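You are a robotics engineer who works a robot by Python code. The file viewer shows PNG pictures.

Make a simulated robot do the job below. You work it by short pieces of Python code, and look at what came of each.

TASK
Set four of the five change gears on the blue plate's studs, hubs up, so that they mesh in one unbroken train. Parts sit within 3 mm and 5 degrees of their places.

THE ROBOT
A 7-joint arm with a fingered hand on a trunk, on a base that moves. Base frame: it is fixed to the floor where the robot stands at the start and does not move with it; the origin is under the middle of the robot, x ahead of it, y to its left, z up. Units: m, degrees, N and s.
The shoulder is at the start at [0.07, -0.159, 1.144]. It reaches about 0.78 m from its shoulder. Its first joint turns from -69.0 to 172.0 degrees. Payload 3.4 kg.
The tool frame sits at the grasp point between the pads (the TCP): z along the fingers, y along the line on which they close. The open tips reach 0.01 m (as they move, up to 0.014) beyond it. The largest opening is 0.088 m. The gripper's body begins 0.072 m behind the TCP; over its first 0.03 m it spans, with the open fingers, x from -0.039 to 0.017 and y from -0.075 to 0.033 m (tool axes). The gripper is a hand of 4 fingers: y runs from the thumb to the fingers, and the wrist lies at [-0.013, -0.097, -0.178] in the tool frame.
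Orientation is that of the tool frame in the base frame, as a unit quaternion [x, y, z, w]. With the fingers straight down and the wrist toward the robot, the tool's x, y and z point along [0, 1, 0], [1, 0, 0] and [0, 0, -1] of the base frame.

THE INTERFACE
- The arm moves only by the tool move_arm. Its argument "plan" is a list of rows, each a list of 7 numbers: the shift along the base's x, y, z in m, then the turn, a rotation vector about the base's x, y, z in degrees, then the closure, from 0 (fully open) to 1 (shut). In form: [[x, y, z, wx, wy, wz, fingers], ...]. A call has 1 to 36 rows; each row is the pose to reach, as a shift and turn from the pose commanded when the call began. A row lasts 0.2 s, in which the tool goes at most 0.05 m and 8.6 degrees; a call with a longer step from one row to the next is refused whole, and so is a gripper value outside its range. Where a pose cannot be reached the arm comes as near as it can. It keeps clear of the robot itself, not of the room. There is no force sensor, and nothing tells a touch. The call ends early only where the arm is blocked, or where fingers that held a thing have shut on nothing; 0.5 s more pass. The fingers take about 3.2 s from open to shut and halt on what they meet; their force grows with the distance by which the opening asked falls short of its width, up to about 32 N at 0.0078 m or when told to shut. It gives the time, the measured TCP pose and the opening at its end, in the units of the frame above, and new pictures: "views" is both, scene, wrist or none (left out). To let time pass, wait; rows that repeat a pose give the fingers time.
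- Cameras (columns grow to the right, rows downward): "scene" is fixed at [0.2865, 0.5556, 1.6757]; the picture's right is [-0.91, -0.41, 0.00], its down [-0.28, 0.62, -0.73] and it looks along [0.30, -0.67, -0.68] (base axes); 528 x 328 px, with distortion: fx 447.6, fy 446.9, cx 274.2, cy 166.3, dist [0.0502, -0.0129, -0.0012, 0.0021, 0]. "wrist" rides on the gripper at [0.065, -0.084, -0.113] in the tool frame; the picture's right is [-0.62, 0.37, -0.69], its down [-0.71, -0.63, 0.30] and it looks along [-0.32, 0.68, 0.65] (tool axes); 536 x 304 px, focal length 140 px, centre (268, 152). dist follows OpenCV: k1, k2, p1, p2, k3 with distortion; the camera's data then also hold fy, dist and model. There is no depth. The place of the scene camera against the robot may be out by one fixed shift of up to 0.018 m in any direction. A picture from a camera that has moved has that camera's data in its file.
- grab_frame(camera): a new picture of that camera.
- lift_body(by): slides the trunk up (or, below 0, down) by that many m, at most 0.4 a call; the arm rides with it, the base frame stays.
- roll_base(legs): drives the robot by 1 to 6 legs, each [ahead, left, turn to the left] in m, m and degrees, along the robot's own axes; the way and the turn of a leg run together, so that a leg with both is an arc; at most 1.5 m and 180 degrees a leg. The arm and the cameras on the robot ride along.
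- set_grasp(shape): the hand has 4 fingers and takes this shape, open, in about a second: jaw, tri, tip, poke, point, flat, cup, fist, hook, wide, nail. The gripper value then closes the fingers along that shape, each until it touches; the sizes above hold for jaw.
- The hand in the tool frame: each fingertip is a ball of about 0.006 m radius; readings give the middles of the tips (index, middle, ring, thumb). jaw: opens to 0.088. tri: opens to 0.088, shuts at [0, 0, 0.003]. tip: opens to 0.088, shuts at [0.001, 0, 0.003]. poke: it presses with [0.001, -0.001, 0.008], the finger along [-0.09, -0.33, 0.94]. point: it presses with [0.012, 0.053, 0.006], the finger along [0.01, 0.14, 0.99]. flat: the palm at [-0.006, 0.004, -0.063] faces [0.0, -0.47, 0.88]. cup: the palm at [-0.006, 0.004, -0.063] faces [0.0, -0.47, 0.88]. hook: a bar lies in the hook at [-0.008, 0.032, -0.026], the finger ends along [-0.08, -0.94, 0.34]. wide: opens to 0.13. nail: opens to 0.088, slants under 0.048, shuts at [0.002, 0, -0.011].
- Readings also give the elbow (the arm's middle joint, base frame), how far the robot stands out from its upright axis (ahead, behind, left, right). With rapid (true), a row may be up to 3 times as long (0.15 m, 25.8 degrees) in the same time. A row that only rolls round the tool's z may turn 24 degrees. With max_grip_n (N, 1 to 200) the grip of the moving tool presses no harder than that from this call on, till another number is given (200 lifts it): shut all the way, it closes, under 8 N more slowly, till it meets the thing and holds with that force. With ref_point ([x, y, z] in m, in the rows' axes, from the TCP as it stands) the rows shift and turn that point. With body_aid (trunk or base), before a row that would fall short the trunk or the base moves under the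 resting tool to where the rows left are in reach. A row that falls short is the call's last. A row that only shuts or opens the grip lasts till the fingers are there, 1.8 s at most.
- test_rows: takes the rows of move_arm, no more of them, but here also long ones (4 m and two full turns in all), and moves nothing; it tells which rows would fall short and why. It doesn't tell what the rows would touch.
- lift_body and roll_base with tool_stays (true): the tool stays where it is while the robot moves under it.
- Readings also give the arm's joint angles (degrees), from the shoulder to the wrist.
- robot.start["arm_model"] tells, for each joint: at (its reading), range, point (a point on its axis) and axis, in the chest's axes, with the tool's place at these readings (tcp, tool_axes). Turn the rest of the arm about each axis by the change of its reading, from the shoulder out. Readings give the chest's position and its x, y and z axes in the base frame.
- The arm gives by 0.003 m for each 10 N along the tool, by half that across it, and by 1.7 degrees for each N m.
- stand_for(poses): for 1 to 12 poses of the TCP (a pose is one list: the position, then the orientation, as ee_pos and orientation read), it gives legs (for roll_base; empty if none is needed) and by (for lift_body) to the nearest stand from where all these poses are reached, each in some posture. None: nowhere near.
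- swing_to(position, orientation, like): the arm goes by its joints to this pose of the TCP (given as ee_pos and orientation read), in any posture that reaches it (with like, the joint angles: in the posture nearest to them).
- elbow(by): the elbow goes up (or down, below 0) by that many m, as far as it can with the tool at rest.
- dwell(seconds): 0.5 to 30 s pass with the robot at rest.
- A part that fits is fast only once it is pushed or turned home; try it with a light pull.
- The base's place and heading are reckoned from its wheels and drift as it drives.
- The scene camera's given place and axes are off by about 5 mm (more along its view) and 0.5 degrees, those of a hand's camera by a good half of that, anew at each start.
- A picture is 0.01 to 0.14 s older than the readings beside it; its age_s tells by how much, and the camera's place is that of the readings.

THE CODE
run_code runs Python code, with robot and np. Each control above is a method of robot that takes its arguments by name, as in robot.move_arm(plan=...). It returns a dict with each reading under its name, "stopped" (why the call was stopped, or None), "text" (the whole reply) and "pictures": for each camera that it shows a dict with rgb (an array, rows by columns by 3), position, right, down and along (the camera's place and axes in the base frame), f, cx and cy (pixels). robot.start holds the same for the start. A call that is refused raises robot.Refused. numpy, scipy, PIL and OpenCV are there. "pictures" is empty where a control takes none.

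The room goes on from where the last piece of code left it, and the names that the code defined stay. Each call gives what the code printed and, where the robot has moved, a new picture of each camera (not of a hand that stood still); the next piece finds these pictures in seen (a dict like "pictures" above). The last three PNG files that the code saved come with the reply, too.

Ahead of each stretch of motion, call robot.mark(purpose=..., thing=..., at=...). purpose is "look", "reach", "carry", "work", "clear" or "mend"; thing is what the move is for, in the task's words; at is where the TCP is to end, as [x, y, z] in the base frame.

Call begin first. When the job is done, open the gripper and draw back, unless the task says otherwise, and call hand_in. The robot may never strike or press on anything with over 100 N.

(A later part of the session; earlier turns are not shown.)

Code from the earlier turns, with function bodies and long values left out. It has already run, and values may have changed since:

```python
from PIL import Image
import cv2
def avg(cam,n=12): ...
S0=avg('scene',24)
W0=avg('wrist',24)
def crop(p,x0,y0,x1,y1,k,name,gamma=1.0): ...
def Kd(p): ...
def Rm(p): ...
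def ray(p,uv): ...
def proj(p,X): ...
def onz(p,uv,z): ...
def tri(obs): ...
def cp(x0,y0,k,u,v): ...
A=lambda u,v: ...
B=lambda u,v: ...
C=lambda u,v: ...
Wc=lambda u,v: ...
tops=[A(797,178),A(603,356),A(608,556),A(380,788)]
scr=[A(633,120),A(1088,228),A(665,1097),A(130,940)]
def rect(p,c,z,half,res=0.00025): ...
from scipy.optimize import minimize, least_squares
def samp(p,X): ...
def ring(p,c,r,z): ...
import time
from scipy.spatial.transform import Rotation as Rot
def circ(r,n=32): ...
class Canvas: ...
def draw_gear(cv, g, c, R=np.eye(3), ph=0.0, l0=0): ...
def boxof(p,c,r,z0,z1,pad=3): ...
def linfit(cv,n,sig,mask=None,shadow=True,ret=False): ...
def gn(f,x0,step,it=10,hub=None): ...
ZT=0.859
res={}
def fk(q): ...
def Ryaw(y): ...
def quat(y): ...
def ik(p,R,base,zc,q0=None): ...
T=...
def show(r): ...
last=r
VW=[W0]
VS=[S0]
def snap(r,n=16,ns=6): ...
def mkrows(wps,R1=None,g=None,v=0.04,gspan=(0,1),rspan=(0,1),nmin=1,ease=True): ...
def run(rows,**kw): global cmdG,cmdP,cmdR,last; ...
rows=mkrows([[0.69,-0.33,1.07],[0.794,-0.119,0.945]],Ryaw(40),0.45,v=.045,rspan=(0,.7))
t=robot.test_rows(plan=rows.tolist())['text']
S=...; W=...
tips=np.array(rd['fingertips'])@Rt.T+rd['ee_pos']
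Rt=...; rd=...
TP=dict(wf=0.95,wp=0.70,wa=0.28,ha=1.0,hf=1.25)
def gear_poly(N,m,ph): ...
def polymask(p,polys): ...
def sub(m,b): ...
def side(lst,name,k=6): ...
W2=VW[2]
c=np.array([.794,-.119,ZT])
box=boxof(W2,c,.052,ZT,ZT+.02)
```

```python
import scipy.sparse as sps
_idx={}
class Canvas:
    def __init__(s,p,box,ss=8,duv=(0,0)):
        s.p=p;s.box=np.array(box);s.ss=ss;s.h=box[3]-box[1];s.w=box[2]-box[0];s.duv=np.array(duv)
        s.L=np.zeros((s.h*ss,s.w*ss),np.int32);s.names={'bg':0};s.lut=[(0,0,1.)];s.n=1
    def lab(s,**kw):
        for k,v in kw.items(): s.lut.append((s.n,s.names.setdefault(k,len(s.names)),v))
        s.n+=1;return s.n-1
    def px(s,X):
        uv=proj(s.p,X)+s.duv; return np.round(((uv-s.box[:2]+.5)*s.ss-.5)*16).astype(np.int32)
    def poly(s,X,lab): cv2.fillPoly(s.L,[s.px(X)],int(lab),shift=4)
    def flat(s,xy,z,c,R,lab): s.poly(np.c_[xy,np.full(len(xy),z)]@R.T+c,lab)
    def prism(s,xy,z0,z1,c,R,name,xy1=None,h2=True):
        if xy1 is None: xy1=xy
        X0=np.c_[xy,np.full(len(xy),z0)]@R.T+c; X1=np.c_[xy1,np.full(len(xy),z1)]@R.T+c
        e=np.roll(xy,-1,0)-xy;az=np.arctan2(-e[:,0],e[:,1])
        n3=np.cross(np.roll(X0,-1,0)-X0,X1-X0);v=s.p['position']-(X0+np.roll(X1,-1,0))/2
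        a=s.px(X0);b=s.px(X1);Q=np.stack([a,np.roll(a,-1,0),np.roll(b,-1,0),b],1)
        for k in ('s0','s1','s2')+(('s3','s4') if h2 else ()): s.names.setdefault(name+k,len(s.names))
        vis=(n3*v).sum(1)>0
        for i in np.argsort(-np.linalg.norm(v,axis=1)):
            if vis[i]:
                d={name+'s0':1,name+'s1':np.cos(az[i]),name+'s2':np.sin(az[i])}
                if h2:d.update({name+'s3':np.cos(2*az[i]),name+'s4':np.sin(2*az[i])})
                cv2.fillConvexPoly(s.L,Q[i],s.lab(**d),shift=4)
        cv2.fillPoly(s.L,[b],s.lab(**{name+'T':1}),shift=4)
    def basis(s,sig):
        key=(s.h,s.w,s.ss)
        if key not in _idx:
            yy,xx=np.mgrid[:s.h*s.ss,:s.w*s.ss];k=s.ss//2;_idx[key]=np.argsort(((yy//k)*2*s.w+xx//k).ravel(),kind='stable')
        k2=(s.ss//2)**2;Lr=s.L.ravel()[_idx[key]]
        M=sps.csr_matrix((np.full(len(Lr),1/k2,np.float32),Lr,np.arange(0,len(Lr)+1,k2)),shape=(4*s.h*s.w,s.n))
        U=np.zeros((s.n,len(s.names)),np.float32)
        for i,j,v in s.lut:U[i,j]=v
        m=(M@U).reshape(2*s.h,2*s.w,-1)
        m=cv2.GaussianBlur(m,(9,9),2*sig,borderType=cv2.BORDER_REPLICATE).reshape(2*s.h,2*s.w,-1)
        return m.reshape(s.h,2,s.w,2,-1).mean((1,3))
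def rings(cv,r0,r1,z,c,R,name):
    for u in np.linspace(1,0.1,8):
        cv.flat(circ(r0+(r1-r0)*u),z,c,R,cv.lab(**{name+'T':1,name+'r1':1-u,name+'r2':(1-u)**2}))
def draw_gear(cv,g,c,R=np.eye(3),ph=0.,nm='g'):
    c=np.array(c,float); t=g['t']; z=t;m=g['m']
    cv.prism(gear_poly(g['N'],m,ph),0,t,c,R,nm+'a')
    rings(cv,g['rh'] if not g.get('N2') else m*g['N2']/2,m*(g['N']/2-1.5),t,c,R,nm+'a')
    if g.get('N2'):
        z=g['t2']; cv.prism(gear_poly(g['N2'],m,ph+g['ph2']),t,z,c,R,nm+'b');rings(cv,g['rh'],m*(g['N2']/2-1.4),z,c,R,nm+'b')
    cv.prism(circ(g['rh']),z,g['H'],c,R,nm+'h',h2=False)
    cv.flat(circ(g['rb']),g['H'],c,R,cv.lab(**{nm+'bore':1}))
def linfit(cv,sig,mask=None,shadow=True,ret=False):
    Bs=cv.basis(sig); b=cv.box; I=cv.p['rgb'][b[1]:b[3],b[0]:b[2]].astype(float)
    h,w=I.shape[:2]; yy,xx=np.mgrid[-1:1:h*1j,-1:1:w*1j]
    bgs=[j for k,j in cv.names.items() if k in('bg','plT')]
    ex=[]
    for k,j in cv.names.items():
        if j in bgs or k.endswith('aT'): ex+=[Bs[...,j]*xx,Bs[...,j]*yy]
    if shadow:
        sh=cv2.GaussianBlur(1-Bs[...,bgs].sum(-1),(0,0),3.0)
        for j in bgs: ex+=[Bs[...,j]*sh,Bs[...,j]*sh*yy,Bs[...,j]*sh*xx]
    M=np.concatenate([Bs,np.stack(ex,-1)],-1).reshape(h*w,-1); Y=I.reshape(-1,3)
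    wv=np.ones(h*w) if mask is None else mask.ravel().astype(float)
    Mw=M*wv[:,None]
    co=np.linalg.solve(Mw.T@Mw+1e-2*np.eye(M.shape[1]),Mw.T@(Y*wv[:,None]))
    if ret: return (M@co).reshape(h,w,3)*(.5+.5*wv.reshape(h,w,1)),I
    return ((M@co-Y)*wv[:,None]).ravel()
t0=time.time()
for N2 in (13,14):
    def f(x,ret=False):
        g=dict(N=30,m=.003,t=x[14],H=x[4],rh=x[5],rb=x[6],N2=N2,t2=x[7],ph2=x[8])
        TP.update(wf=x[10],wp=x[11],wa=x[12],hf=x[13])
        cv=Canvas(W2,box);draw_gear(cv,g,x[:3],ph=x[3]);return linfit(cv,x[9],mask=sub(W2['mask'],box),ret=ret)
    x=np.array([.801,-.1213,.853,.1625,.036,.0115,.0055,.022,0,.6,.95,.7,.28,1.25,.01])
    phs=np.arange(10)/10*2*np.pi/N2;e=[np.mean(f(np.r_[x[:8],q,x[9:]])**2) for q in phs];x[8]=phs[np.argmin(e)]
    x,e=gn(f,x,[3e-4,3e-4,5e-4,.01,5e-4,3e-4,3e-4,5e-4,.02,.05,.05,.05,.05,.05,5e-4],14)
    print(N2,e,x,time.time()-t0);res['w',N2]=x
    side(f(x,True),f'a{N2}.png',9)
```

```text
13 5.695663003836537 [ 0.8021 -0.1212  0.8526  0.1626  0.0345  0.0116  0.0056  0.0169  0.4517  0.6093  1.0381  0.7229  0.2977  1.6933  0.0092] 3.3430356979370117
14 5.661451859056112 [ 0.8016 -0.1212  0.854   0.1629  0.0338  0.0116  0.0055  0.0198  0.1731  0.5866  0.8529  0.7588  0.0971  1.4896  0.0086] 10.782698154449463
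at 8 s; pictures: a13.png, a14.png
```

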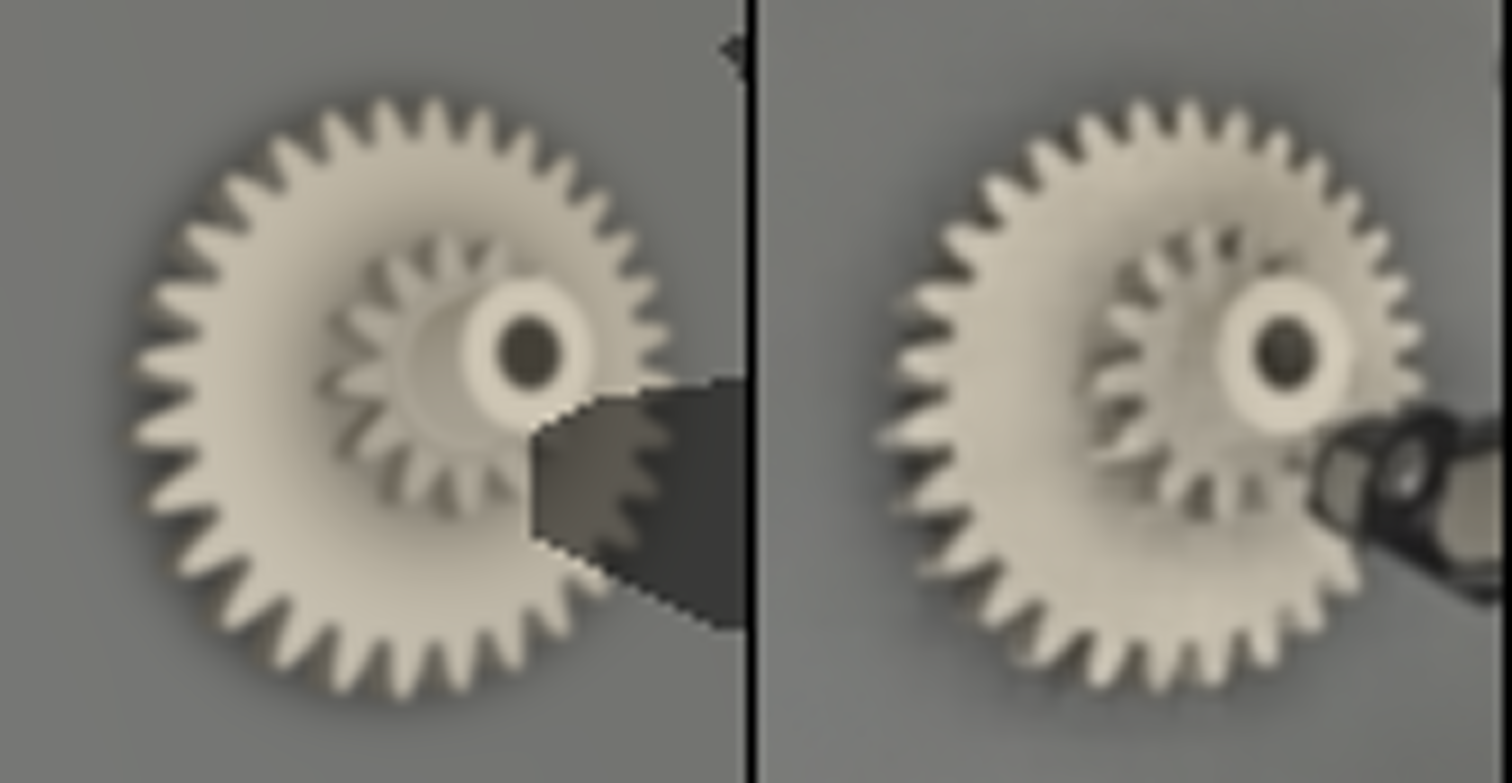

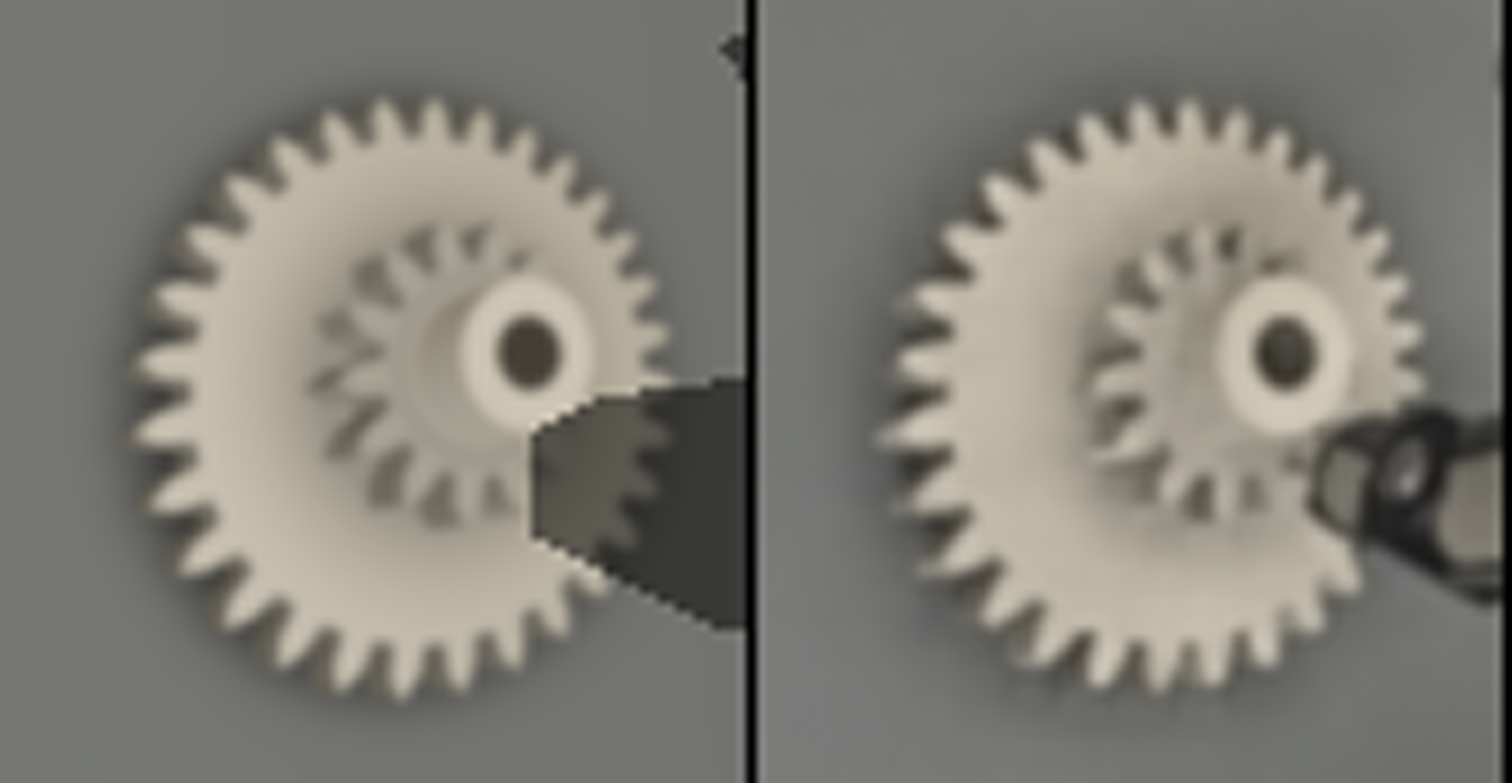

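```python
TP.update(wf=1.0,wp=.72,wa=.25,hf=1.45,ha=1.0)
def mk(N,**k): return dict(dict(N=N,m=.003,t=.010,H=.024,rh=.0116,rb=.0055),**k)
GE={'white':mk(30,N2=13,t2=.021,H=.0355,ph2=.4517),'orange':mk(26),'brass':mk(16),'black':mk(20),'green':mk(33)}
PH={k:res[k,GE[k]['N']][0][2] for k in GE}
crop(VW[1],0,0,260,130,6,'a.png');crop(W2,40,90,240,145,8,'b.png');crop(W2,220,30,300,304,4,'c.png')
```

```text
at 8 s; pictures: a.png, b.png, c.png
```

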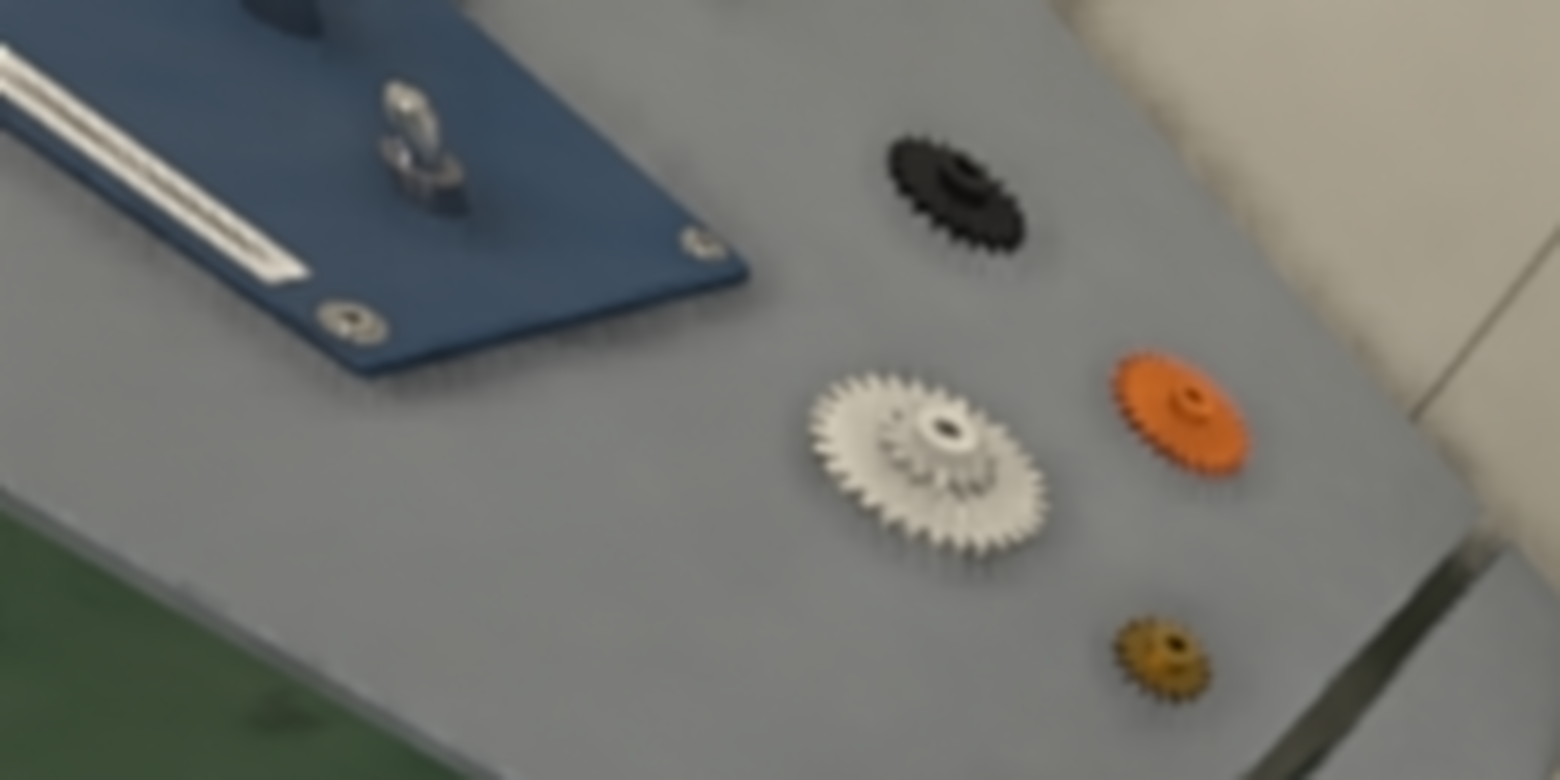

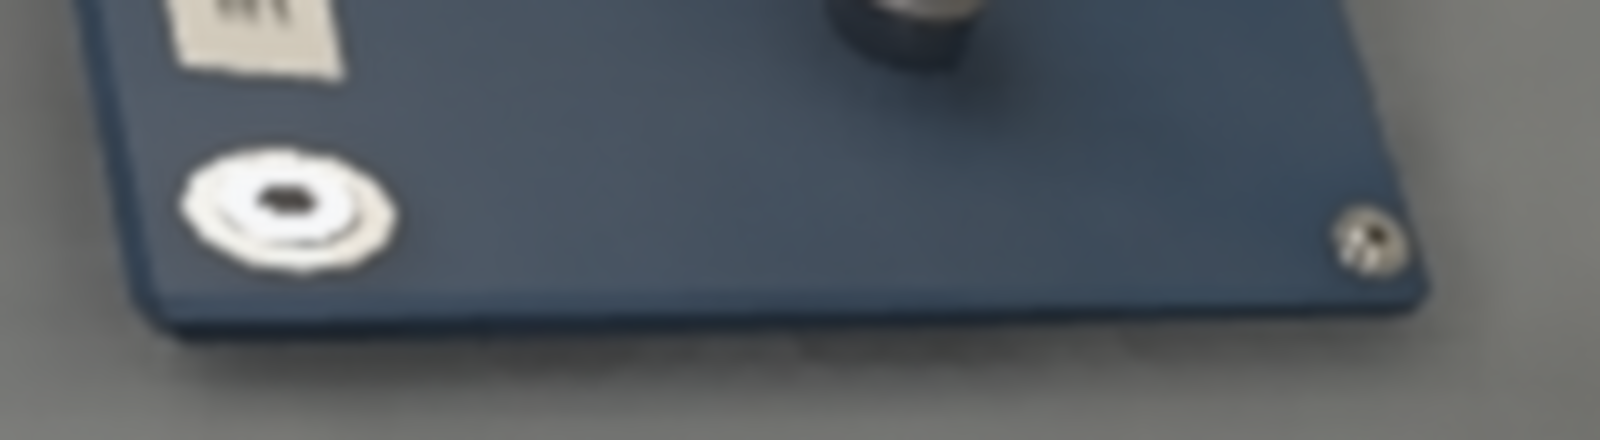

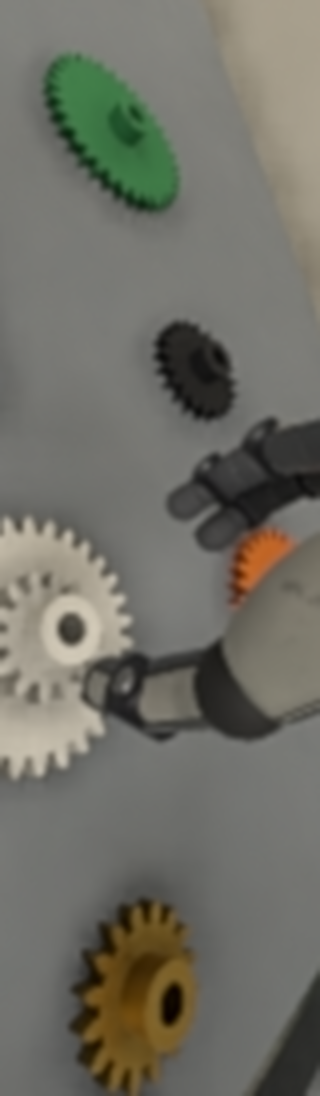

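```python
MT0=np.array([0.065,-0.083,-0.113]);MR0=Rm(dict(right=[-0.6207,0.3695,-0.6915],down=[-0.7142,-0.6303,0.3043],along=[-0.3234,0.6828,0.6551]))
W0['cmd']=(np.array(W0['rd']['ee_pos']),Rot.from_quat(W0['rd']['orientation']).as_matrix())
PR={};PV={}
def par(n,v,s): 
    v=np.atleast_1d(np.array(v,float));PR[n]=(v.copy(),np.broadcast_to(np.array(s,float),v.shape).copy());PV[n]=v.copy()
d2r=np.pi/180
par('sc',np.zeros(6),[.012]*3+[.5*d2r]*3);par('mt',np.zeros(6),[.003]*3+[.35*d2r]*3)
par('v0',np.zeros(6),[.006,.006,.001,.1*d2r,.1*d2r,.4*d2r])
def addview(i): par(f'v{i}',np.zeros(6),[.0006]*3+[.12*d2r]*3)
addview(1);addview(2)
par('zt',.855,.02);par('t',.010,.0005);par('H',.024,.001);par('Hw',.0355,.001)
for k in GE: par(k,res[k,GE[k]['N']][0][:2],.05)
for i,t_ in enumerate(scr): par(f'k{i}',onz(S0,t_,.872)[:2],.05)
par('zp',.008,.004);par('hk',.0035,.001);par('hs',.037,.005)
for k in ('s1','s2','s3','s4'): par(k,T[k][:2],.05)
def tool(i,P=None):
    P=PV if P is None else P; p,R=VW[i]['cmd'];v=P[f'v{i}']
    return p+v[:3],Rot.from_rotvec(v[3:]).as_matrix()@R
def cam(i,P=None,img=None):
    P=PV if P is None else P
    if i=='S':
        q=dict(S0 if img is None else img);R=Rot.from_rotvec(P['sc'][3:]).as_matrix()@Rm(S0);q['position']=S0['position']+P['sc'][:3]
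    else:
        q=dict(VW[i]);p,Rt=tool(i,P);R=Rot.from_rotvec(P['mt'][3:]).as_matrix()@MR0@Rt.T;q['position']=p+Rt@(MT0+P['mt'][:3])
        q['cx']=268+P['wi'][0];q['cy']=152+P['wi'][1];q['f']=139.9+P['wi'][2]
    q['right'],q['down'],q['along']=R;return q
par('wi',[-.3,-.3,0],[.4,.4,.3])
def pt(n,P=None):
    P=PV if P is None else P;k,w=n;zt=P['zt'][0]
    if k=='tip':
        p,R=tool(w[0],P);return p+R@np.array(VW[w[0]]['rd']['fingertips'][w[1]])
    if w=='free': return P[k]
    if k in GE: z=zt+(P['t'][0] if w=='disc' else P['Hw' if k=='white' else 'H'][0])
    elif w=='hex': z=zt+P['zp'][0]+P['hk'][0]
    elif w=='wash': z=zt+P['zp'][0]+.0007
    elif w=='lab': z=zt+P['zp'][0]+.0003
    elif w=='top': z=zt+P['zp'][0]+P['hs'][0]-((P['Hw'][0]-P['H'][0]) if k=='s4' else 0)
    elif w=='col': z=zt+P['zp'][0]+P['hc'][0]+((P['Hw'][0]-P['H'][0]) if k in('s1','s2') else 0)
    return np.r_[P[k],z]
OB={};EX={}
def ob(c,n,uv,s): OB[c,n]=(np.array(uv,float),s)
def BA(verbose=True):
    global COV,SL
    names=list(PR);SL={};o=0
    for n in names: SL[n]=slice(o,o+len(PR[n][0]));o+=len(PR[n][0])
    m=np.concatenate([PR[n][0] for n in names]);s_=np.concatenate([PR[n][1] for n in names])
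    un=lambda z:{n:(m+z*s_)[SL[n]] for n in names}
    def f(z):
        P=un(z);cs={c:cam(c,P) for c in {c for c,_ in OB}}
        r=[(proj(cs[c],pt(n,P))-uv)/s for (c,n),(uv,s) in OB.items()]+[np.atleast_1d(e(P,cs)) for e in EX.values()]
        r=np.concatenate(r);r=r*np.sqrt(2/(1+np.sqrt(1+r*r/4)))
        return np.r_[r,z]
    r=least_squares(f,(np.concatenate([PV[n] for n in names])-m)/s_,method='lm')
    PV.update(un(r.x));COV=np.linalg.inv(r.jac.T@r.jac)*np.outer(s_,s_);sd=np.sqrt(np.diag(COV))
    print('cost',round(r.cost,1),'n',len(r.fun)-len(r.x))
    if verbose:
        for n in names: print(n,(PV[n]*1000).round(1),'+-',(sd[SL[n]]*1000).round(1))
    for (c,n),(uv,s) in OB.items():
        e=proj(cam(c),pt(n))-uv
        if np.abs(e/s).max()>2.2: print('  res',c,n,e.round(2),s)
D1=lambda u,v:cp(0,0,6,u,v);D2=lambda u,v:cp(40,90,8,u,v);D3=lambda u,v:cp(220,30,4,u,v);D4=lambda u,v:cp(185,125,10,u,v);D5=lambda u,v:cp(105,0,10,u,v);D6=lambda u,v:cp(170,125,14,u,v)
for k,uv in dict(white=B(1005,410),orange=B(500,241),brass=B(1195,123),black=B(219,622),green=C(438,337)).items(): ob('S',(k,'bore'),uv,.25)
for i,uv in enumerate([A(632,115),A(1088,222),A(663,1091),A(126,936)]): ob('S',(f'k{i}','hex'),uv,.3)
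for i,uv in enumerate(scr): ob('S',(f'k{i}','wash'),uv,.3)
for i,uv in enumerate(tops): ob('S',(f's{i+1}','top'),uv,.3)
ob('S',('tip',(2,0)),D6(232,497),.5);ob('S',('tip',(2,3)),D6(574,408),.5)
for n,uv in {('k0','wash'):Wc(657,305),('k1','wash'):Wc(452,368),('s1','top'):Wc(503,163),('white','bore'):Wc(876,494),('brass','bore'):Wc(1069,742)}.items(): ob(0,n,uv,.5)
for n,uv in {('k0','wash'):D1(703,242),('k1','wash'):D1(353,323),('k1','hex'):D1(351,318),('s1','top'):D1(403,96),('white','bore'):D1(947,428),('brass','bore'):D1(1177,643),('orange','bore'):D1(1194,396),('black','bore'):D1(966,166)}.items(): ob(1,n,uv,.4)
for n,uv in {('k0','wash'):D2(1371,241),('k0','hex'):D2(1377,235),('k1','wash'):D2(289,209),('k1','hex'):D2(287,199),('s1','top'):D5(526,705),('s2','top'):D5(610,285),('white','bore'):D4(528,623),('brass','bore'):D3(172,1002),('green','bore'):D3(136,113),('black','bore'):D3(219,356),('tip',(2,0)):D4(812,306),('tip',(2,1)):D4(885,385)}.items(): ob(2,n,uv,.4)
ob(2,('tip',(2,3)),D4(617,765),1.)
BA()
```

```text
cost 8.1 n 90
sc [-1.2  2.1 -0.6  0.9  1.7  0.6] +- [5.1 4.6 6.  4.2 4.6 3.5]
mt [ 1.  -1.6 -0.9  6.5 -0.3  6. ] +- [0.8 0.9 1.  3.3 3.2 2.9]
v0 [-1.3 -3.2 -0.1 -0.3  0.2 -1.8] +- [3.2 3.2 1.  1.7 1.7 5.2]
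v1 [ 0.1  0.1 -0.  -0.   0.3 -0.6] +- [0.6 0.6 0.6 1.8 1.9 1.8]
v2 [-0.1 -0.   0.1 -0.1 -0.4  0.5] +- [0.6 0.6 0.6 1.9 2.  1.8]
zt [849.7] +- [1.5]
t [10.] +- [0.5]
H [23.7] +- [0.8]
Hw [35.6] +- [0.8]
white [ 800.1 -123.7] +- [1.3 0.8]
orange [ 966.4 -135.6] +- [1.9 1.3]
brass [ 819.7 -255.9] +- [1.4 1.1]
black [944.5  11.1] +- [1.8 1.3]
green [924.7 175.2] +- [2.  1.9]
k0 [790.7 -10. ] +- [1.2 1. ]
k1 [661.2 -26.7] +- [1.1 1. ]
k2 [628.8 226.7] +- [1.7 2. ]
k3 [758.5 243.1] +- [1.8 2. ]
zp [11.7] +- [1.1]
hk [3.1] +- [0.5]
hs [40.8] +- [0.6]
s1 [717.8  17.6] +- [1.1 1.1]
s2 [730.7  85.4] +- [1.3 1.4]
s3 [697.2 134.2] +- [1.6 1.6]
s4 [715.3 201. ] +- [1.8 1.9]
wi [-228.6 -300.6    0.8] +- [368.6 357.2 287.7]
at 8 s; pictures: none, as the robot has not moved
```

```python
def fitg(q,k,c,ph,mask=None,R=np.eye(3),scan=False,tilt=False,it=8,sig=None,free=(),fixd=False):
    g=GE[k];c=np.array(c,float);sig=(0.6 if q['f']<200 else 0.35) if sig is None else sig
    box=boxof(q,c,g['m']*(g['N']/2+1)+.002,c[2],c[2]+.018,pad=3)
    v=c+[0,0,.01]-q['position'];v/=np.linalg.norm(v);a=np.cross(v,[0,0,1.]);a/=np.linalg.norm(a);Bm=np.array([a,np.cross(v,a),v])
    pxm=np.dot(c-q['position'],q['along'])/q['f'];rp=g['m']*g['N']/2;dist=np.linalg.norm(c-q['position'])
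    def un(x):
        gg=dict(g);gg.update({n:x[len(x)-len(free)+j] for j,n in enumerate(free)})
        R_=Rot.from_rotvec([x[4],x[5],0]).as_matrix()@R if tilt else R
        return gg,c+x[:3]@Bm+(R-R_)@[0,0,.01],R_
    def f(x,ret=False):
        gg,c_,R_=un(x);cv=Canvas(q,box);draw_gear(cv,gg,c_,R_,x[3]);o=linfit(cv,sig,mask=sub(mask,box),ret=ret)
        return o
    x=np.r_[0,0,0,ph,[0,0] if tilt else [],[g[n] for n in free]]
    st=np.r_[.25*pxm,.25*pxm,1e-9 if fixd else .25*pxm*dist/rp,.3*pxm/rp,[.015,.015] if tilt else [],[.03 if n=='ph2' else 4e-4 for n in free]]
    if scan:
        phs=ph+np.arange(-4,4)/8*2*np.pi/g['N'];e=[np.mean(f(np.r_[x[:3],p_,x[4:]])**2) for p_ in phs];x[3]=phs[np.argmin(e)]
    x,e=gn(f,x,st,it,hub=10);gg,c_,R_=un(x)
    return dict(c=c_,R=R_,ph=x[3],e=e,g=gg,ims=f(x,True),x=x)
def gearobs(ci,k,mask=None,img=None,s=.12,sd=None):
    q=cam(ci,img=img);o=fitg(q,k,np.r_[PV[k],PV['zt']],PH[k],mask,scan=True)
    X=o['c']+[0,0,.010];ob(ci,(k,'disc'),proj(q,X),s);ob(ci,(k,'bore'),proj(q,o['c']+[0,0,GE[k]['H']]),2.5*s)
    d=np.linalg.norm(X-q['position']);rpx=GE[k]['N']*.0015*q['f']/np.dot(X-q['position'],q['along'])
    sdd=d*max(.004,1.2*s/rpx)
    EX['d',ci,k]=lambda P,cs,d=d:(np.linalg.norm(pt((k,'disc'),P)-cs[ci]['position'])-d*P['gs'][0])/sdd
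    print(ci,k,'e',round(o['e'],1),'dc',((o['c']-np.r_[PV[k],PV['zt']])*1000).round(1),'ph',round(o['ph'],3),'dist ratio',round(np.linalg.norm(pt((k,'disc'))-q['position'])/d,4));return o
par('gs',1.,.004);par('t',.010,.00001)
ims=[]
for ci,ks in (('S',list(GE)),(1,['white','brass','orange','black']),(2,['white','brass','black','green'])):
    for k in ks:
        o=gearobs(ci,k,W2['mask'] if ci==2 else None)
        if ci==2: ims+=list(o['ims'])
side(ims,'a.png',4)
BA()
o=fitg(cam(2),'brass',np.r_[PV['brass'],PV['zt']],PH['brass'],free=('t','H','rh','rb'),scan=True);print(o['c'],o['g'])
o=fitg(cam(2),'white',np.r_[PV['white'],PV['zt']],PH['white'],W2['mask'],free=('t2','H','rh','rb','ph2'));print(o['c'],o['g'])
o=fitg(cam('S'),'white',np.r_[PV['white'],PV['zt']],PH['white'],free=('t2','H','rh','rb','ph2'));print(o['c'],o['g'])
```

```text
S white e 7.0 dc [-3.9  5.6  6. ] ph 0.167 dist ratio 1.0077
S orange e 4.9 dc [ 6.7 -6.4 -8.5] ph 0.11 dist ratio 0.9902
S brass e 6.1 dc [ 12.3 -19.  -19.7] ph 0.295 dist ratio 0.9769
S black e 4.2 dc [ 14.7 -12.4 -19.1] ph 0.098 dist ratio 0.9776
S green e 4.1 dc [ 4.3 -2.4 -5.8] ph -0.07 dist ratio 0.9931
1 white e 4.3 dc [-4.4 -3.5  6.1] ph 0.165 dist ratio 1.0139
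1 brass e 2.5 dc [ 19.1   6.2 -27.3] ph 0.292 dist ratio 0.9441
1 orange e 2.9 dc [ 10.9   4.5 -10.9] ph 0.094 dist ratio 0.9775
1 black e 3.0 dc [ 26.   21.3 -26.7] ph 0.097 dist ratio 0.9455
2 white e 5.6 dc [-1.3 -0.1  2.5] ph 0.165 dist ratio 1.0124
2 brass e 5.6 dc [ 1.  -1.5 -2.3] ph 0.293 dist ratio 0.9897
2 black e 2.9 dc [ 12.3   6.4 -10.4] ph 0.101 dist ratio 0.9532
2 green e 3.3 dc [ 4.8  5.7 -5. ] ph -0.072 dist ratio 0.9797
cost 29.1 n 129
sc [-4.   4.1  0.4 -0.2  3.3 -0.1] +- [4.1 3.2 3.9 2.7 3.7 2.5]
mt [ 0.9 -1.9 -0.3  4.3 -1.7  6.2] +- [0.8 0.8 0.9 3.  2.8 2.6]
v0 [-2.7 -4.  -0.2 -0.4  0.5 -2.1] +- [3.  3.1 1.  1.7 1.7 5.2]
v1 [-0.  -0.  -0.1 -0.1  0.5 -0.5] +- [0.6 0.6 0.6 1.7 1.7 1.6]
v2 [ 0.1  0.   0.1  0.5 -0.9  0.5] +- [0.6 0.6 0.6 1.6 1.8 1.7]
zt [849.2] +- [1.2]
t [10.] +- [0.]
H [23.7] +- [0.3]
Hw [35.8] +- [0.5]
white [ 800.9 -123.5] +- [1.1 0.7]
orange [ 967.8 -135.4] +- [1.5 1. ]
brass [ 820.1 -255.9] +- [1.2 0.8]
black [945.2  11.7] +- [1.4 1. ]
green [925.7 176.3] +- [1.6 1.4]
k0 [791.4  -9.6] +- [1.2 0.9]
k1 [661.5 -26.6] +- [1.  0.9]
k2 [628.6 227.8] +- [1.6 1.4]
k3 [758.8 244.1] +- [1.6 1.4]
zp [11.8] +- [0.6]
hk [3.1] +- [0.5]
hs [40.9] +- [0.6]
s1 [718.1  17.9] +- [1.1 0.9]
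s2 [731.  86.] +- [1.2 1.1]
s3 [697.3 135. ] +- [1.5 1.3]
s4 [715.5 201.8] +- [1.6 1.4]
wi [-346.6 -282.6  -63.8] +- [336.8 281.3 270.1]
gs [997.2] +- [3.]
[ 0.8207 -0.2565  0.8496] {'N': 16, 'm': 0.003, 't': np.float64(0.008395925185237357), 'H': np.float64(0.022557581364660195), 'rh': np.float64(0.012073192530818821), 'rb': np.float64(0.005511268671569558)}
[ 0.7992 -0.1236  0.8523] {'N': 30, 'm': 0.003, 't': 0.01, 'H': np.float64(0.03522736971322554), 'rh': np.float64(0.011663890499837428), 'rb': np.float64(0.005559940345714003), 'N2': 13, 't2': np.float64(0.017815526506314395), 'ph2': np.float64(0.4483685706091872)}
[ 0.7958 -0.1168  0.8571] {'N': 30, 'm': 0.003, 't': 0.01, 'H': np.float64(0.035847842918483974), 'rh': np.float64(0.012081418114146831), 'rb': np.float64(0.005378357928751619), 'N2': 13, 't2': np.float64(0.020337171955197894), 'ph2': np.float64(0.5083459388143065)}
at 8 s; pictures: a.png
```

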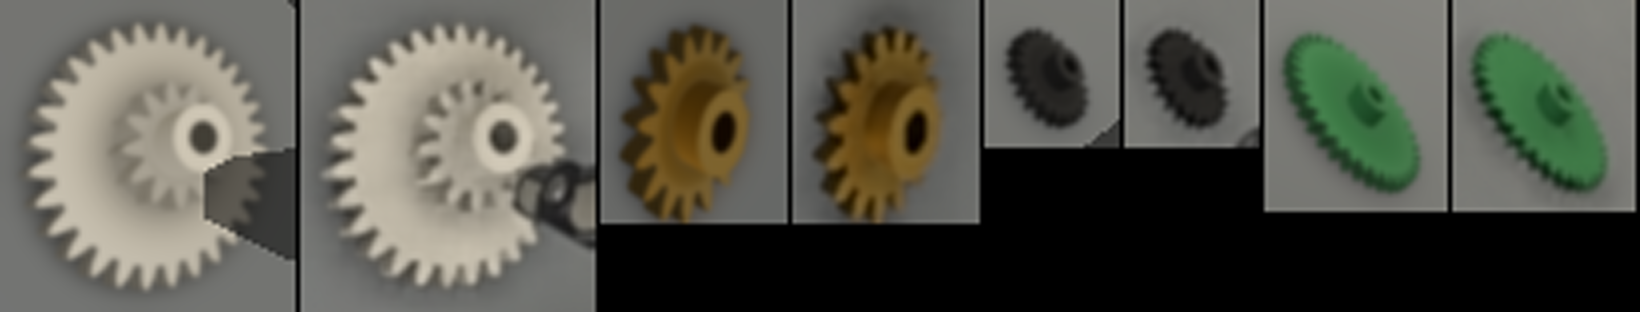

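```python
GAM=2.2
def linfit(cv,sig,mask=None,shadow=True,ret=False):
    Bs=cv.basis(sig); b=cv.box; I0=cv.p['rgb'][b[1]:b[3],b[0]:b[2]].astype(float); I=(I0/128)**GAM
    h,w=I.shape[:2]; yy,xx=np.mgrid[-1:1:h*1j,-1:1:w*1j]
    bgs=[j for k,j in cv.names.items() if k in('bg','plT')]
    ex=[]
    for k,j in cv.names.items():
        if j in bgs or k.endswith('aT'): ex+=[Bs[...,j]*xx,Bs[...,j]*yy]
    if shadow:
        sh=cv2.GaussianBlur(1-Bs[...,bgs].sum(-1),(0,0),3.0)
        for j in bgs: ex+=[Bs[...,j]*sh,Bs[...,j]*sh*yy,Bs[...,j]*sh*xx]
    M=np.concatenate([Bs,np.stack(ex,-1)],-1).reshape(h*w,-1); Y=I.reshape(-1,3)
    wm=np.ones(h*w) if mask is None else mask.ravel().astype(float)
    wv=wm*(128/GAM)*(cv2.GaussianBlur(I.mean(-1),(0,0),2.).ravel()+.08)**(1/GAM-1)
    Mw=M*wv[:,None]
    co=np.linalg.solve(Mw.T@Mw+30*np.eye(M.shape[1]),Mw.T@(Y*wv[:,None]))
    if ret: return 128*np.clip(M@co,0,None).reshape(h,w,3)**(1/GAM)*(.5+.5*wm.reshape(h,w,1)),I0
    return ((M@co-Y)*wv[:,None]).ravel()
for ci,k in ((2,'brass'),(2,'white'),('S','green'),('S','black')):
    print(ci,k,[(sg,round(fitg(cam(ci),k,np.r_[PV[k],PV['zt']],PH[k],W2['mask'] if ci==2 else None,sig=sg,it=3)['e'],2)) for sg in (.2,.35,.5,.6,.7)])
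for ci,ks in (('S',list(GE)),(1,['white','brass','orange','black']),(2,['white','brass','black','green'])):
    for k in ks: o=gearobs(ci,k,W2['mask'] if ci==2 else None)
BA()
o=fitg(cam(2),'brass',np.r_[PV['brass'],PV['zt']],PH['brass'],free=('t','H','rh','rb'),scan=True);print(o['c'],o['g'])
o=fitg(cam(2),'white',np.r_[PV['white'],PV['zt']],PH['white'],W2['mask'],free=('t2','H','rh','rb','ph2'));print(o['c'],o['g'])
o=fitg(cam('S'),'white',np.r_[PV['white'],PV['zt']],PH['white'],free=('t2','H','rh','rb','ph2'));print(o['c'],o['g'])
```

```text
2 brass [(0.2, np.float64(5.0)), (0.35, np.float64(4.81)), (0.5, np.float64(4.72)), (0.6, np.float64(4.7)), (0.7, np.float64(4.74))]
2 white [(0.2, np.float64(5.81)), (0.35, np.float64(5.47)), (0.5, np.float64(5.32)), (0.6, np.float64(5.32)), (0.7, np.float64(5.43))]
S green [(0.2, np.float64(3.4)), (0.35, np.float64(3.41)), (0.5, np.float64(3.55)), (0.6, np.float64(3.71)), (0.7, np.float64(3.88))]
S black [(0.2, np.float64(3.23)), (0.35, np.float64(3.47)), (0.5, np.float64(3.82)), (0.6, np.float64(4.08)), (0.7, np.float64(4.33))]
S white e 6.4 dc [-1.6  2.1  2.5] ph 0.167 dist ratio 1.0031
S orange e 3.9 dc [ 4.9 -5.  -6. ] ph 0.11 dist ratio 0.9928
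S brass e 4.2 dc [ 2.1 -3.3 -3.2] ph 0.295 dist ratio 0.996
S black e 3.5 dc [ 3.8 -3.2 -4.8] ph 0.099 dist ratio 0.9942
S green e 3.4 dc [ 0.5 -0.3 -0.6] ph -0.069 dist ratio 0.9993
1 white e 4.0 dc [-2.2 -1.6  3.2] ph 0.166 dist ratio 1.007
1 brass e 2.3 dc [ 10.7   3.5 -14.5] ph 0.296 dist ratio 0.969
1 orange e 2.8 dc [ 3.8  1.3 -3.3] ph 0.093 dist ratio 0.9927
1 black e 2.2 dc [ 11.5   9.5 -11.7] ph 0.098 dist ratio 0.9751
2 white e 5.3 dc [-1.  -0.1  1.9] ph 0.166 dist ratio 1.0093
2 brass e 4.7 dc [-0.4  0.4  0.5] ph 0.293 dist ratio 1.0028
2 black e 2.2 dc [ 4.8  2.5 -3.7] ph 0.101 dist ratio 0.9818
2 green e 2.6 dc [ 1.6  1.9 -1.4] ph -0.072 dist ratio 0.9936
cost 14.8 n 129
sc [-3.6  3.5 -1.1 -0.7  3.2 -0.8] +- [4.1 3.2 3.9 2.7 3.7 2.5]
mt [ 0.8 -1.8 -0.4  4.6 -1.7  5.9] +- [0.8 0.8 0.9 3.  2.8 2.6]
v0 [-2.5 -3.9 -0.2 -0.4  0.4 -2. ] +- [3.  3.1 1.  1.7 1.7 5.2]
v1 [-0.   0.  -0.1  0.   0.5 -0.4] +- [0.6 0.6 0.6 1.7 1.7 1.6]
v2 [ 0.   0.   0.2  0.5 -1.   0.4] +- [0.6 0.6 0.6 1.6 1.8 1.7]
zt [849.4] +- [1.2]
t [10.] +- [0.]
H [23.9] +- [0.3]
Hw [35.7] +- [0.5]
white [ 800.7 -123.5] +- [1.1 0.7]
orange [ 967.6 -135.7] +- [1.5 1. ]
brass [ 819.9 -255.7] +- [1.2 0.8]
black [944.8  11.4] +- [1.4 1. ]
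green [925.5 175.8] +- [1.6 1.4]
k0 [791.2  -9.7] +- [1.2 0.9]
k1 [661.6 -26.6] +- [1.  0.9]
k2 [628.8 227.4] +- [1.6 1.4]
k3 [758.8 243.6] +- [1.6 1.4]
zp [11.8] +- [0.6]
hk [3.] +- [0.5]
hs [40.8] +- [0.6]
s1 [718.1  17.8] +- [1.1 0.9]
s2 [731.   85.8] +- [1.2 1.1]
s3 [697.3 134.8] +- [1.5 1.3]
s4 [715.4 201.6] +- [1.6 1.4]
wi [-285.1 -239.1  -88.2] +- [336.2 279.8 267.3]
gs [998.8] +- [2.9]
[ 0.8191 -0.2549  0.8518] {'N': 16, 'm': 0.003, 't': np.float64(0.008767742179049577), 'H': np.float64(0.02261722122669589), 'rh': np.float64(0.011824053638054135), 'rb': np.float64(0.005959188716792613)}
[ 0.8    -0.1236  0.8509] {'N': 30, 'm': 0.003, 't': 0.01, 'H': np.float64(0.035495948443119055), 'rh': np.float64(0.011679849056243887), 'rb': np.float64(0.005957269011252977), 'N2': 13, 't2': np.float64(0.01796232894677942), 'ph2': np.float64(0.4499655472139882)}
[ 0.8011 -0.124   0.8487] {'N': 30, 'm': 0.003, 't': 0.01, 'H': np.float64(0.03608006507158529), 'rh': np.float64(0.011914965579484632), 'rb': np.float64(0.006144662221405836), 'N2': 13, 't2': np.float64(0.02037626916554404), 'ph2': np.float64(0.5080886723621533)}
at 8 s; pictures: none, as the robot has not moved
```

```python
for g in GE.values(): g.update(rh=.0118,rb=.006)
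GE['white'].update(H=.036,t2=.021)
def hubT(xy,z,yaw): return np.r_[xy,z]-Ryaw(yaw)@[0,.0008,0]
tg=hubT([.8005,-.1235],.8840,40)
robot.mark(purpose='reach',thing='white compound change gear',at=tg.tolist())
r=run(mkrows([tg+[0,0,.025],tg],g=.55,v=.018));W,S=snap(r);addview(3)
crop(W,195,115,325,235,9,'a.png');crop(S,170,135,235,205,14,'b.png')
```

```text
cmd [ 0.7999 -0.124   0.884 ] meas-cmd mm [0.0128 1.6142 1.    ] rot [ 0.05  0.1  -0.05]
stopped None
t 9.8
ee_pos [0.7999, -0.1224, 0.885]
orientation [0.423, 0.906, 0.0, -0.001]
width 0.0397
fingertips [[0.0073, 0.0254, 0.0028], [-0.0076, 0.0265, 0.0026], [-0.0211, -0.0062, -0.0461], [0.0005, -0.0261, 0.0022]]
joint angles [131.8, -6.9, -11.1, 106.9, 99.6, -35.6, -130.4]
elbow [0.5851, -0.1318, 1.3094]
robot x, y, heading [0.2865, -0.0007, -0.1]
chest position [0.2886, -0.0021, 1.1422]
view 3
at 10 s; pictures: scene, wrist, a.png, b.png
```

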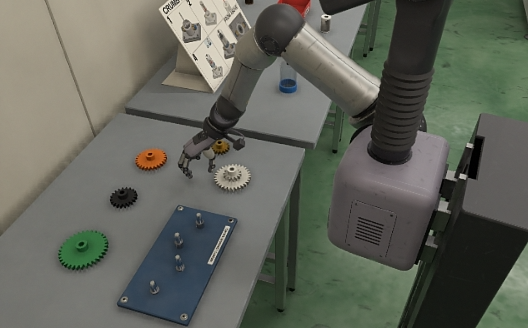

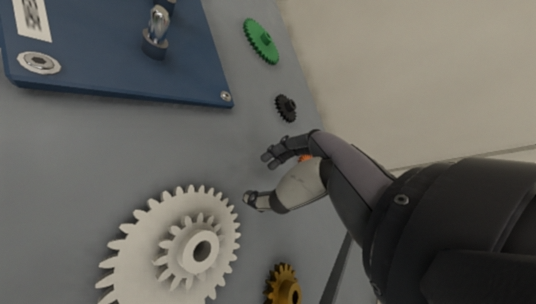

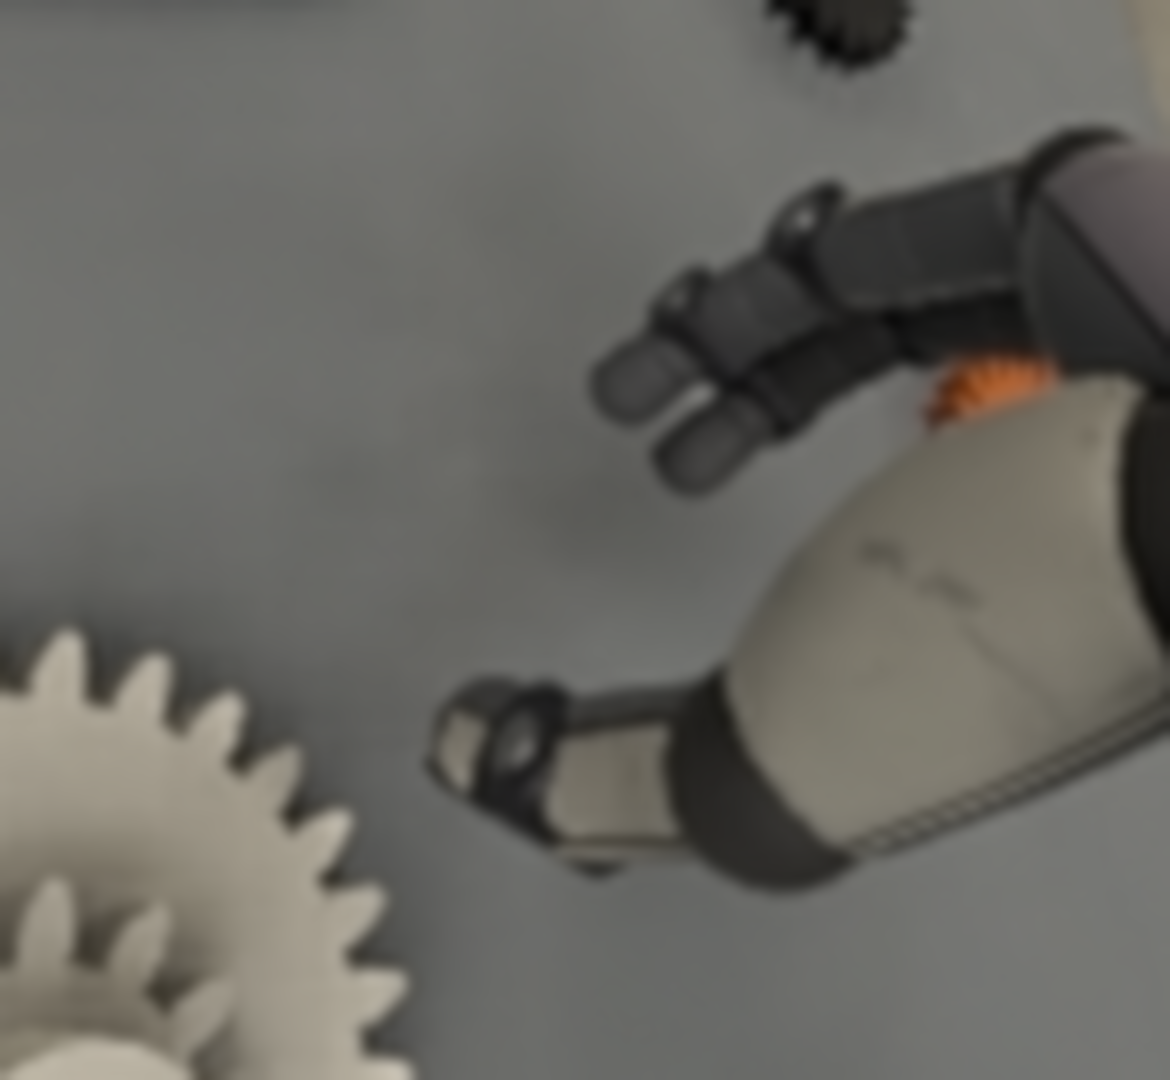

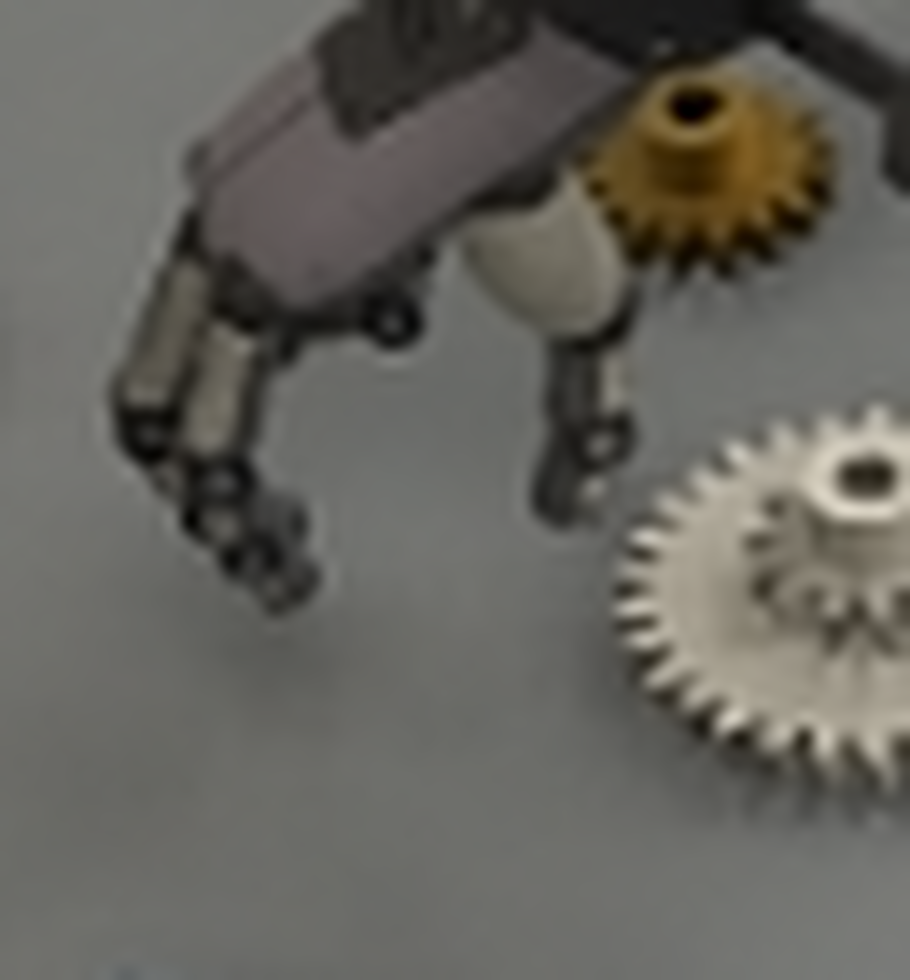

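```python
print(last['text'])
W3=VW[3];S3=VS[3]
W3['mask']=polymask(W3,[[(240,196),(246,188),(270,187),(279,178),(300,157),(320,160),(320,220),(258,217),(240,204)],[(257,153),(288,132),(320,125),(320,160),(281,165),(270,173)]])
for k in ('brass','black','green'): gearobs(3,k,W3['mask'])
E1=lambda u,v:cp(195,115,9,u,v);E2=lambda u,v:cp(170,135,14,u,v)
ob(3,('tip',(3,0)),E1(630,385),.4);ob(3,('tip',(3,1)),E1(693,457),.4);ob('S',('tip',(3,0)),E2(282,577),.5);ob('S',('tip',(3,3)),E2(567,490),.5)
X,e=tri([(cam(3),[202,251]),(cam('S'),E2(868,475))]);print(X,e)
o=fitg(cam(3),'white',X-[0,0,.036],0,W3['mask'],scan=True);print(o['c'],o['ph'],o['e'])
es=[]
for p2 in np.arange(10)/10*2*np.pi/13:
    GE['white']['ph2']=p2;es.append(fitg(cam(3),'white',o['c'],o['ph'],W3['mask'],it=0)['e'])
GE['white']['ph2']=np.argmin(es)/10*2*np.pi/13
o=fitg(cam(3),'white',o['c'],o['ph'],W3['mask'],free=('t2','H','rh','rb','ph2'));print(o['c'],o['ph'],o['e'],o['g']);side(o['ims'],'a.png',5);ow=o
GE['white']['ph2']=o['g']['ph2']
o=fitg(cam('S',img=S3),'white',o['c'],o['ph'],fixd=True);print('scene',o['c'],o['ph'])
for k in ('orange','black','green'):
    o=fitg(cam('S',img=S3),k,np.r_[PV[k],PV['zt']],PH[k],fixd=True);print(k,(o['c']-np.r_[PV[k],PV['zt']])*1000,o['ph'])
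crop(W3,0,0,250,120,6,'b.png')
```

```text
t: 9.8
ee_pos: [0.7999, -0.1224, 0.885]
orientation: [0.423, 0.906, 0.0, -0.001]
width: 0.0397
shape: tri
fingertips: [[0.0073, 0.0254, 0.0028], [-0.0076, 0.0265, 0.0026], [-0.0211, -0.0062, -0.0461], [0.0005, -0.0261, 0.0022]]
joint angles: [131.8, -6.9, -11.1, 106.9, 99.6, -35.6, -130.4]
elbow: [0.5851, -0.1318, 1.3094]
joints allow a turn about the tool's z of: [30.0, -160.0]
trunk travel left (down, up): [-0.766, 0.074]
robot x, y, heading: [0.2865, -0.0007, -0.1]
stands out: [0.565, 0.225, 0.224, 0.243]
chest position: [0.2886, -0.0021, 1.1422]
chest axes: [[1.0, -0.0005, -0.0008], [0.0005, 1.0, 0.0008], [0.0008, -0.0008, 1.0]]
3 brass e 5.4 dc [-0.6 -0.8 -1.2] ph 0.293 dist ratio 0.9965
3 black e 2.0 dc [ 4.7  1.8 -4.3] ph 0.103 dist ratio 0.9804
3 green e 2.9 dc [ 1.4  0.9 -2.6] ph -0.072 dist ratio 0.9941
[ 0.7303 -0.1642  0.8845] [array([ 0.4, -0.4]), array([0.1, 0. ])]
[ 0.73   -0.1638  0.8489] -0.03584037037249083 8.3527494183475
[ 0.73   -0.1638  0.8492] -0.03574320702208846 7.119492011158423 {'N': 30, 'm': 0.003, 't': 0.01, 'H': np.float64(0.035512788339449916), 'rh': np.float64(0.012028452403091992), 'rb': np.float64(0.006023323176177883), 'N2': 13, 't2': np.float64(0.01675097692869383), 'ph2': np.float64(0.23314853355370757)}
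scene [ 0.7305 -0.1633  0.849 ] -0.037145341552007216
orange [-0.0358  0.0665 -0.0868] 0.10795797985747381
black [ 0.0387 -0.0205  0.0452] 0.09861640532973244
green [ 0.0323 -0.0325  0.0407] -0.07022617464097233
at 10 s; pictures: a.png, b.png
```

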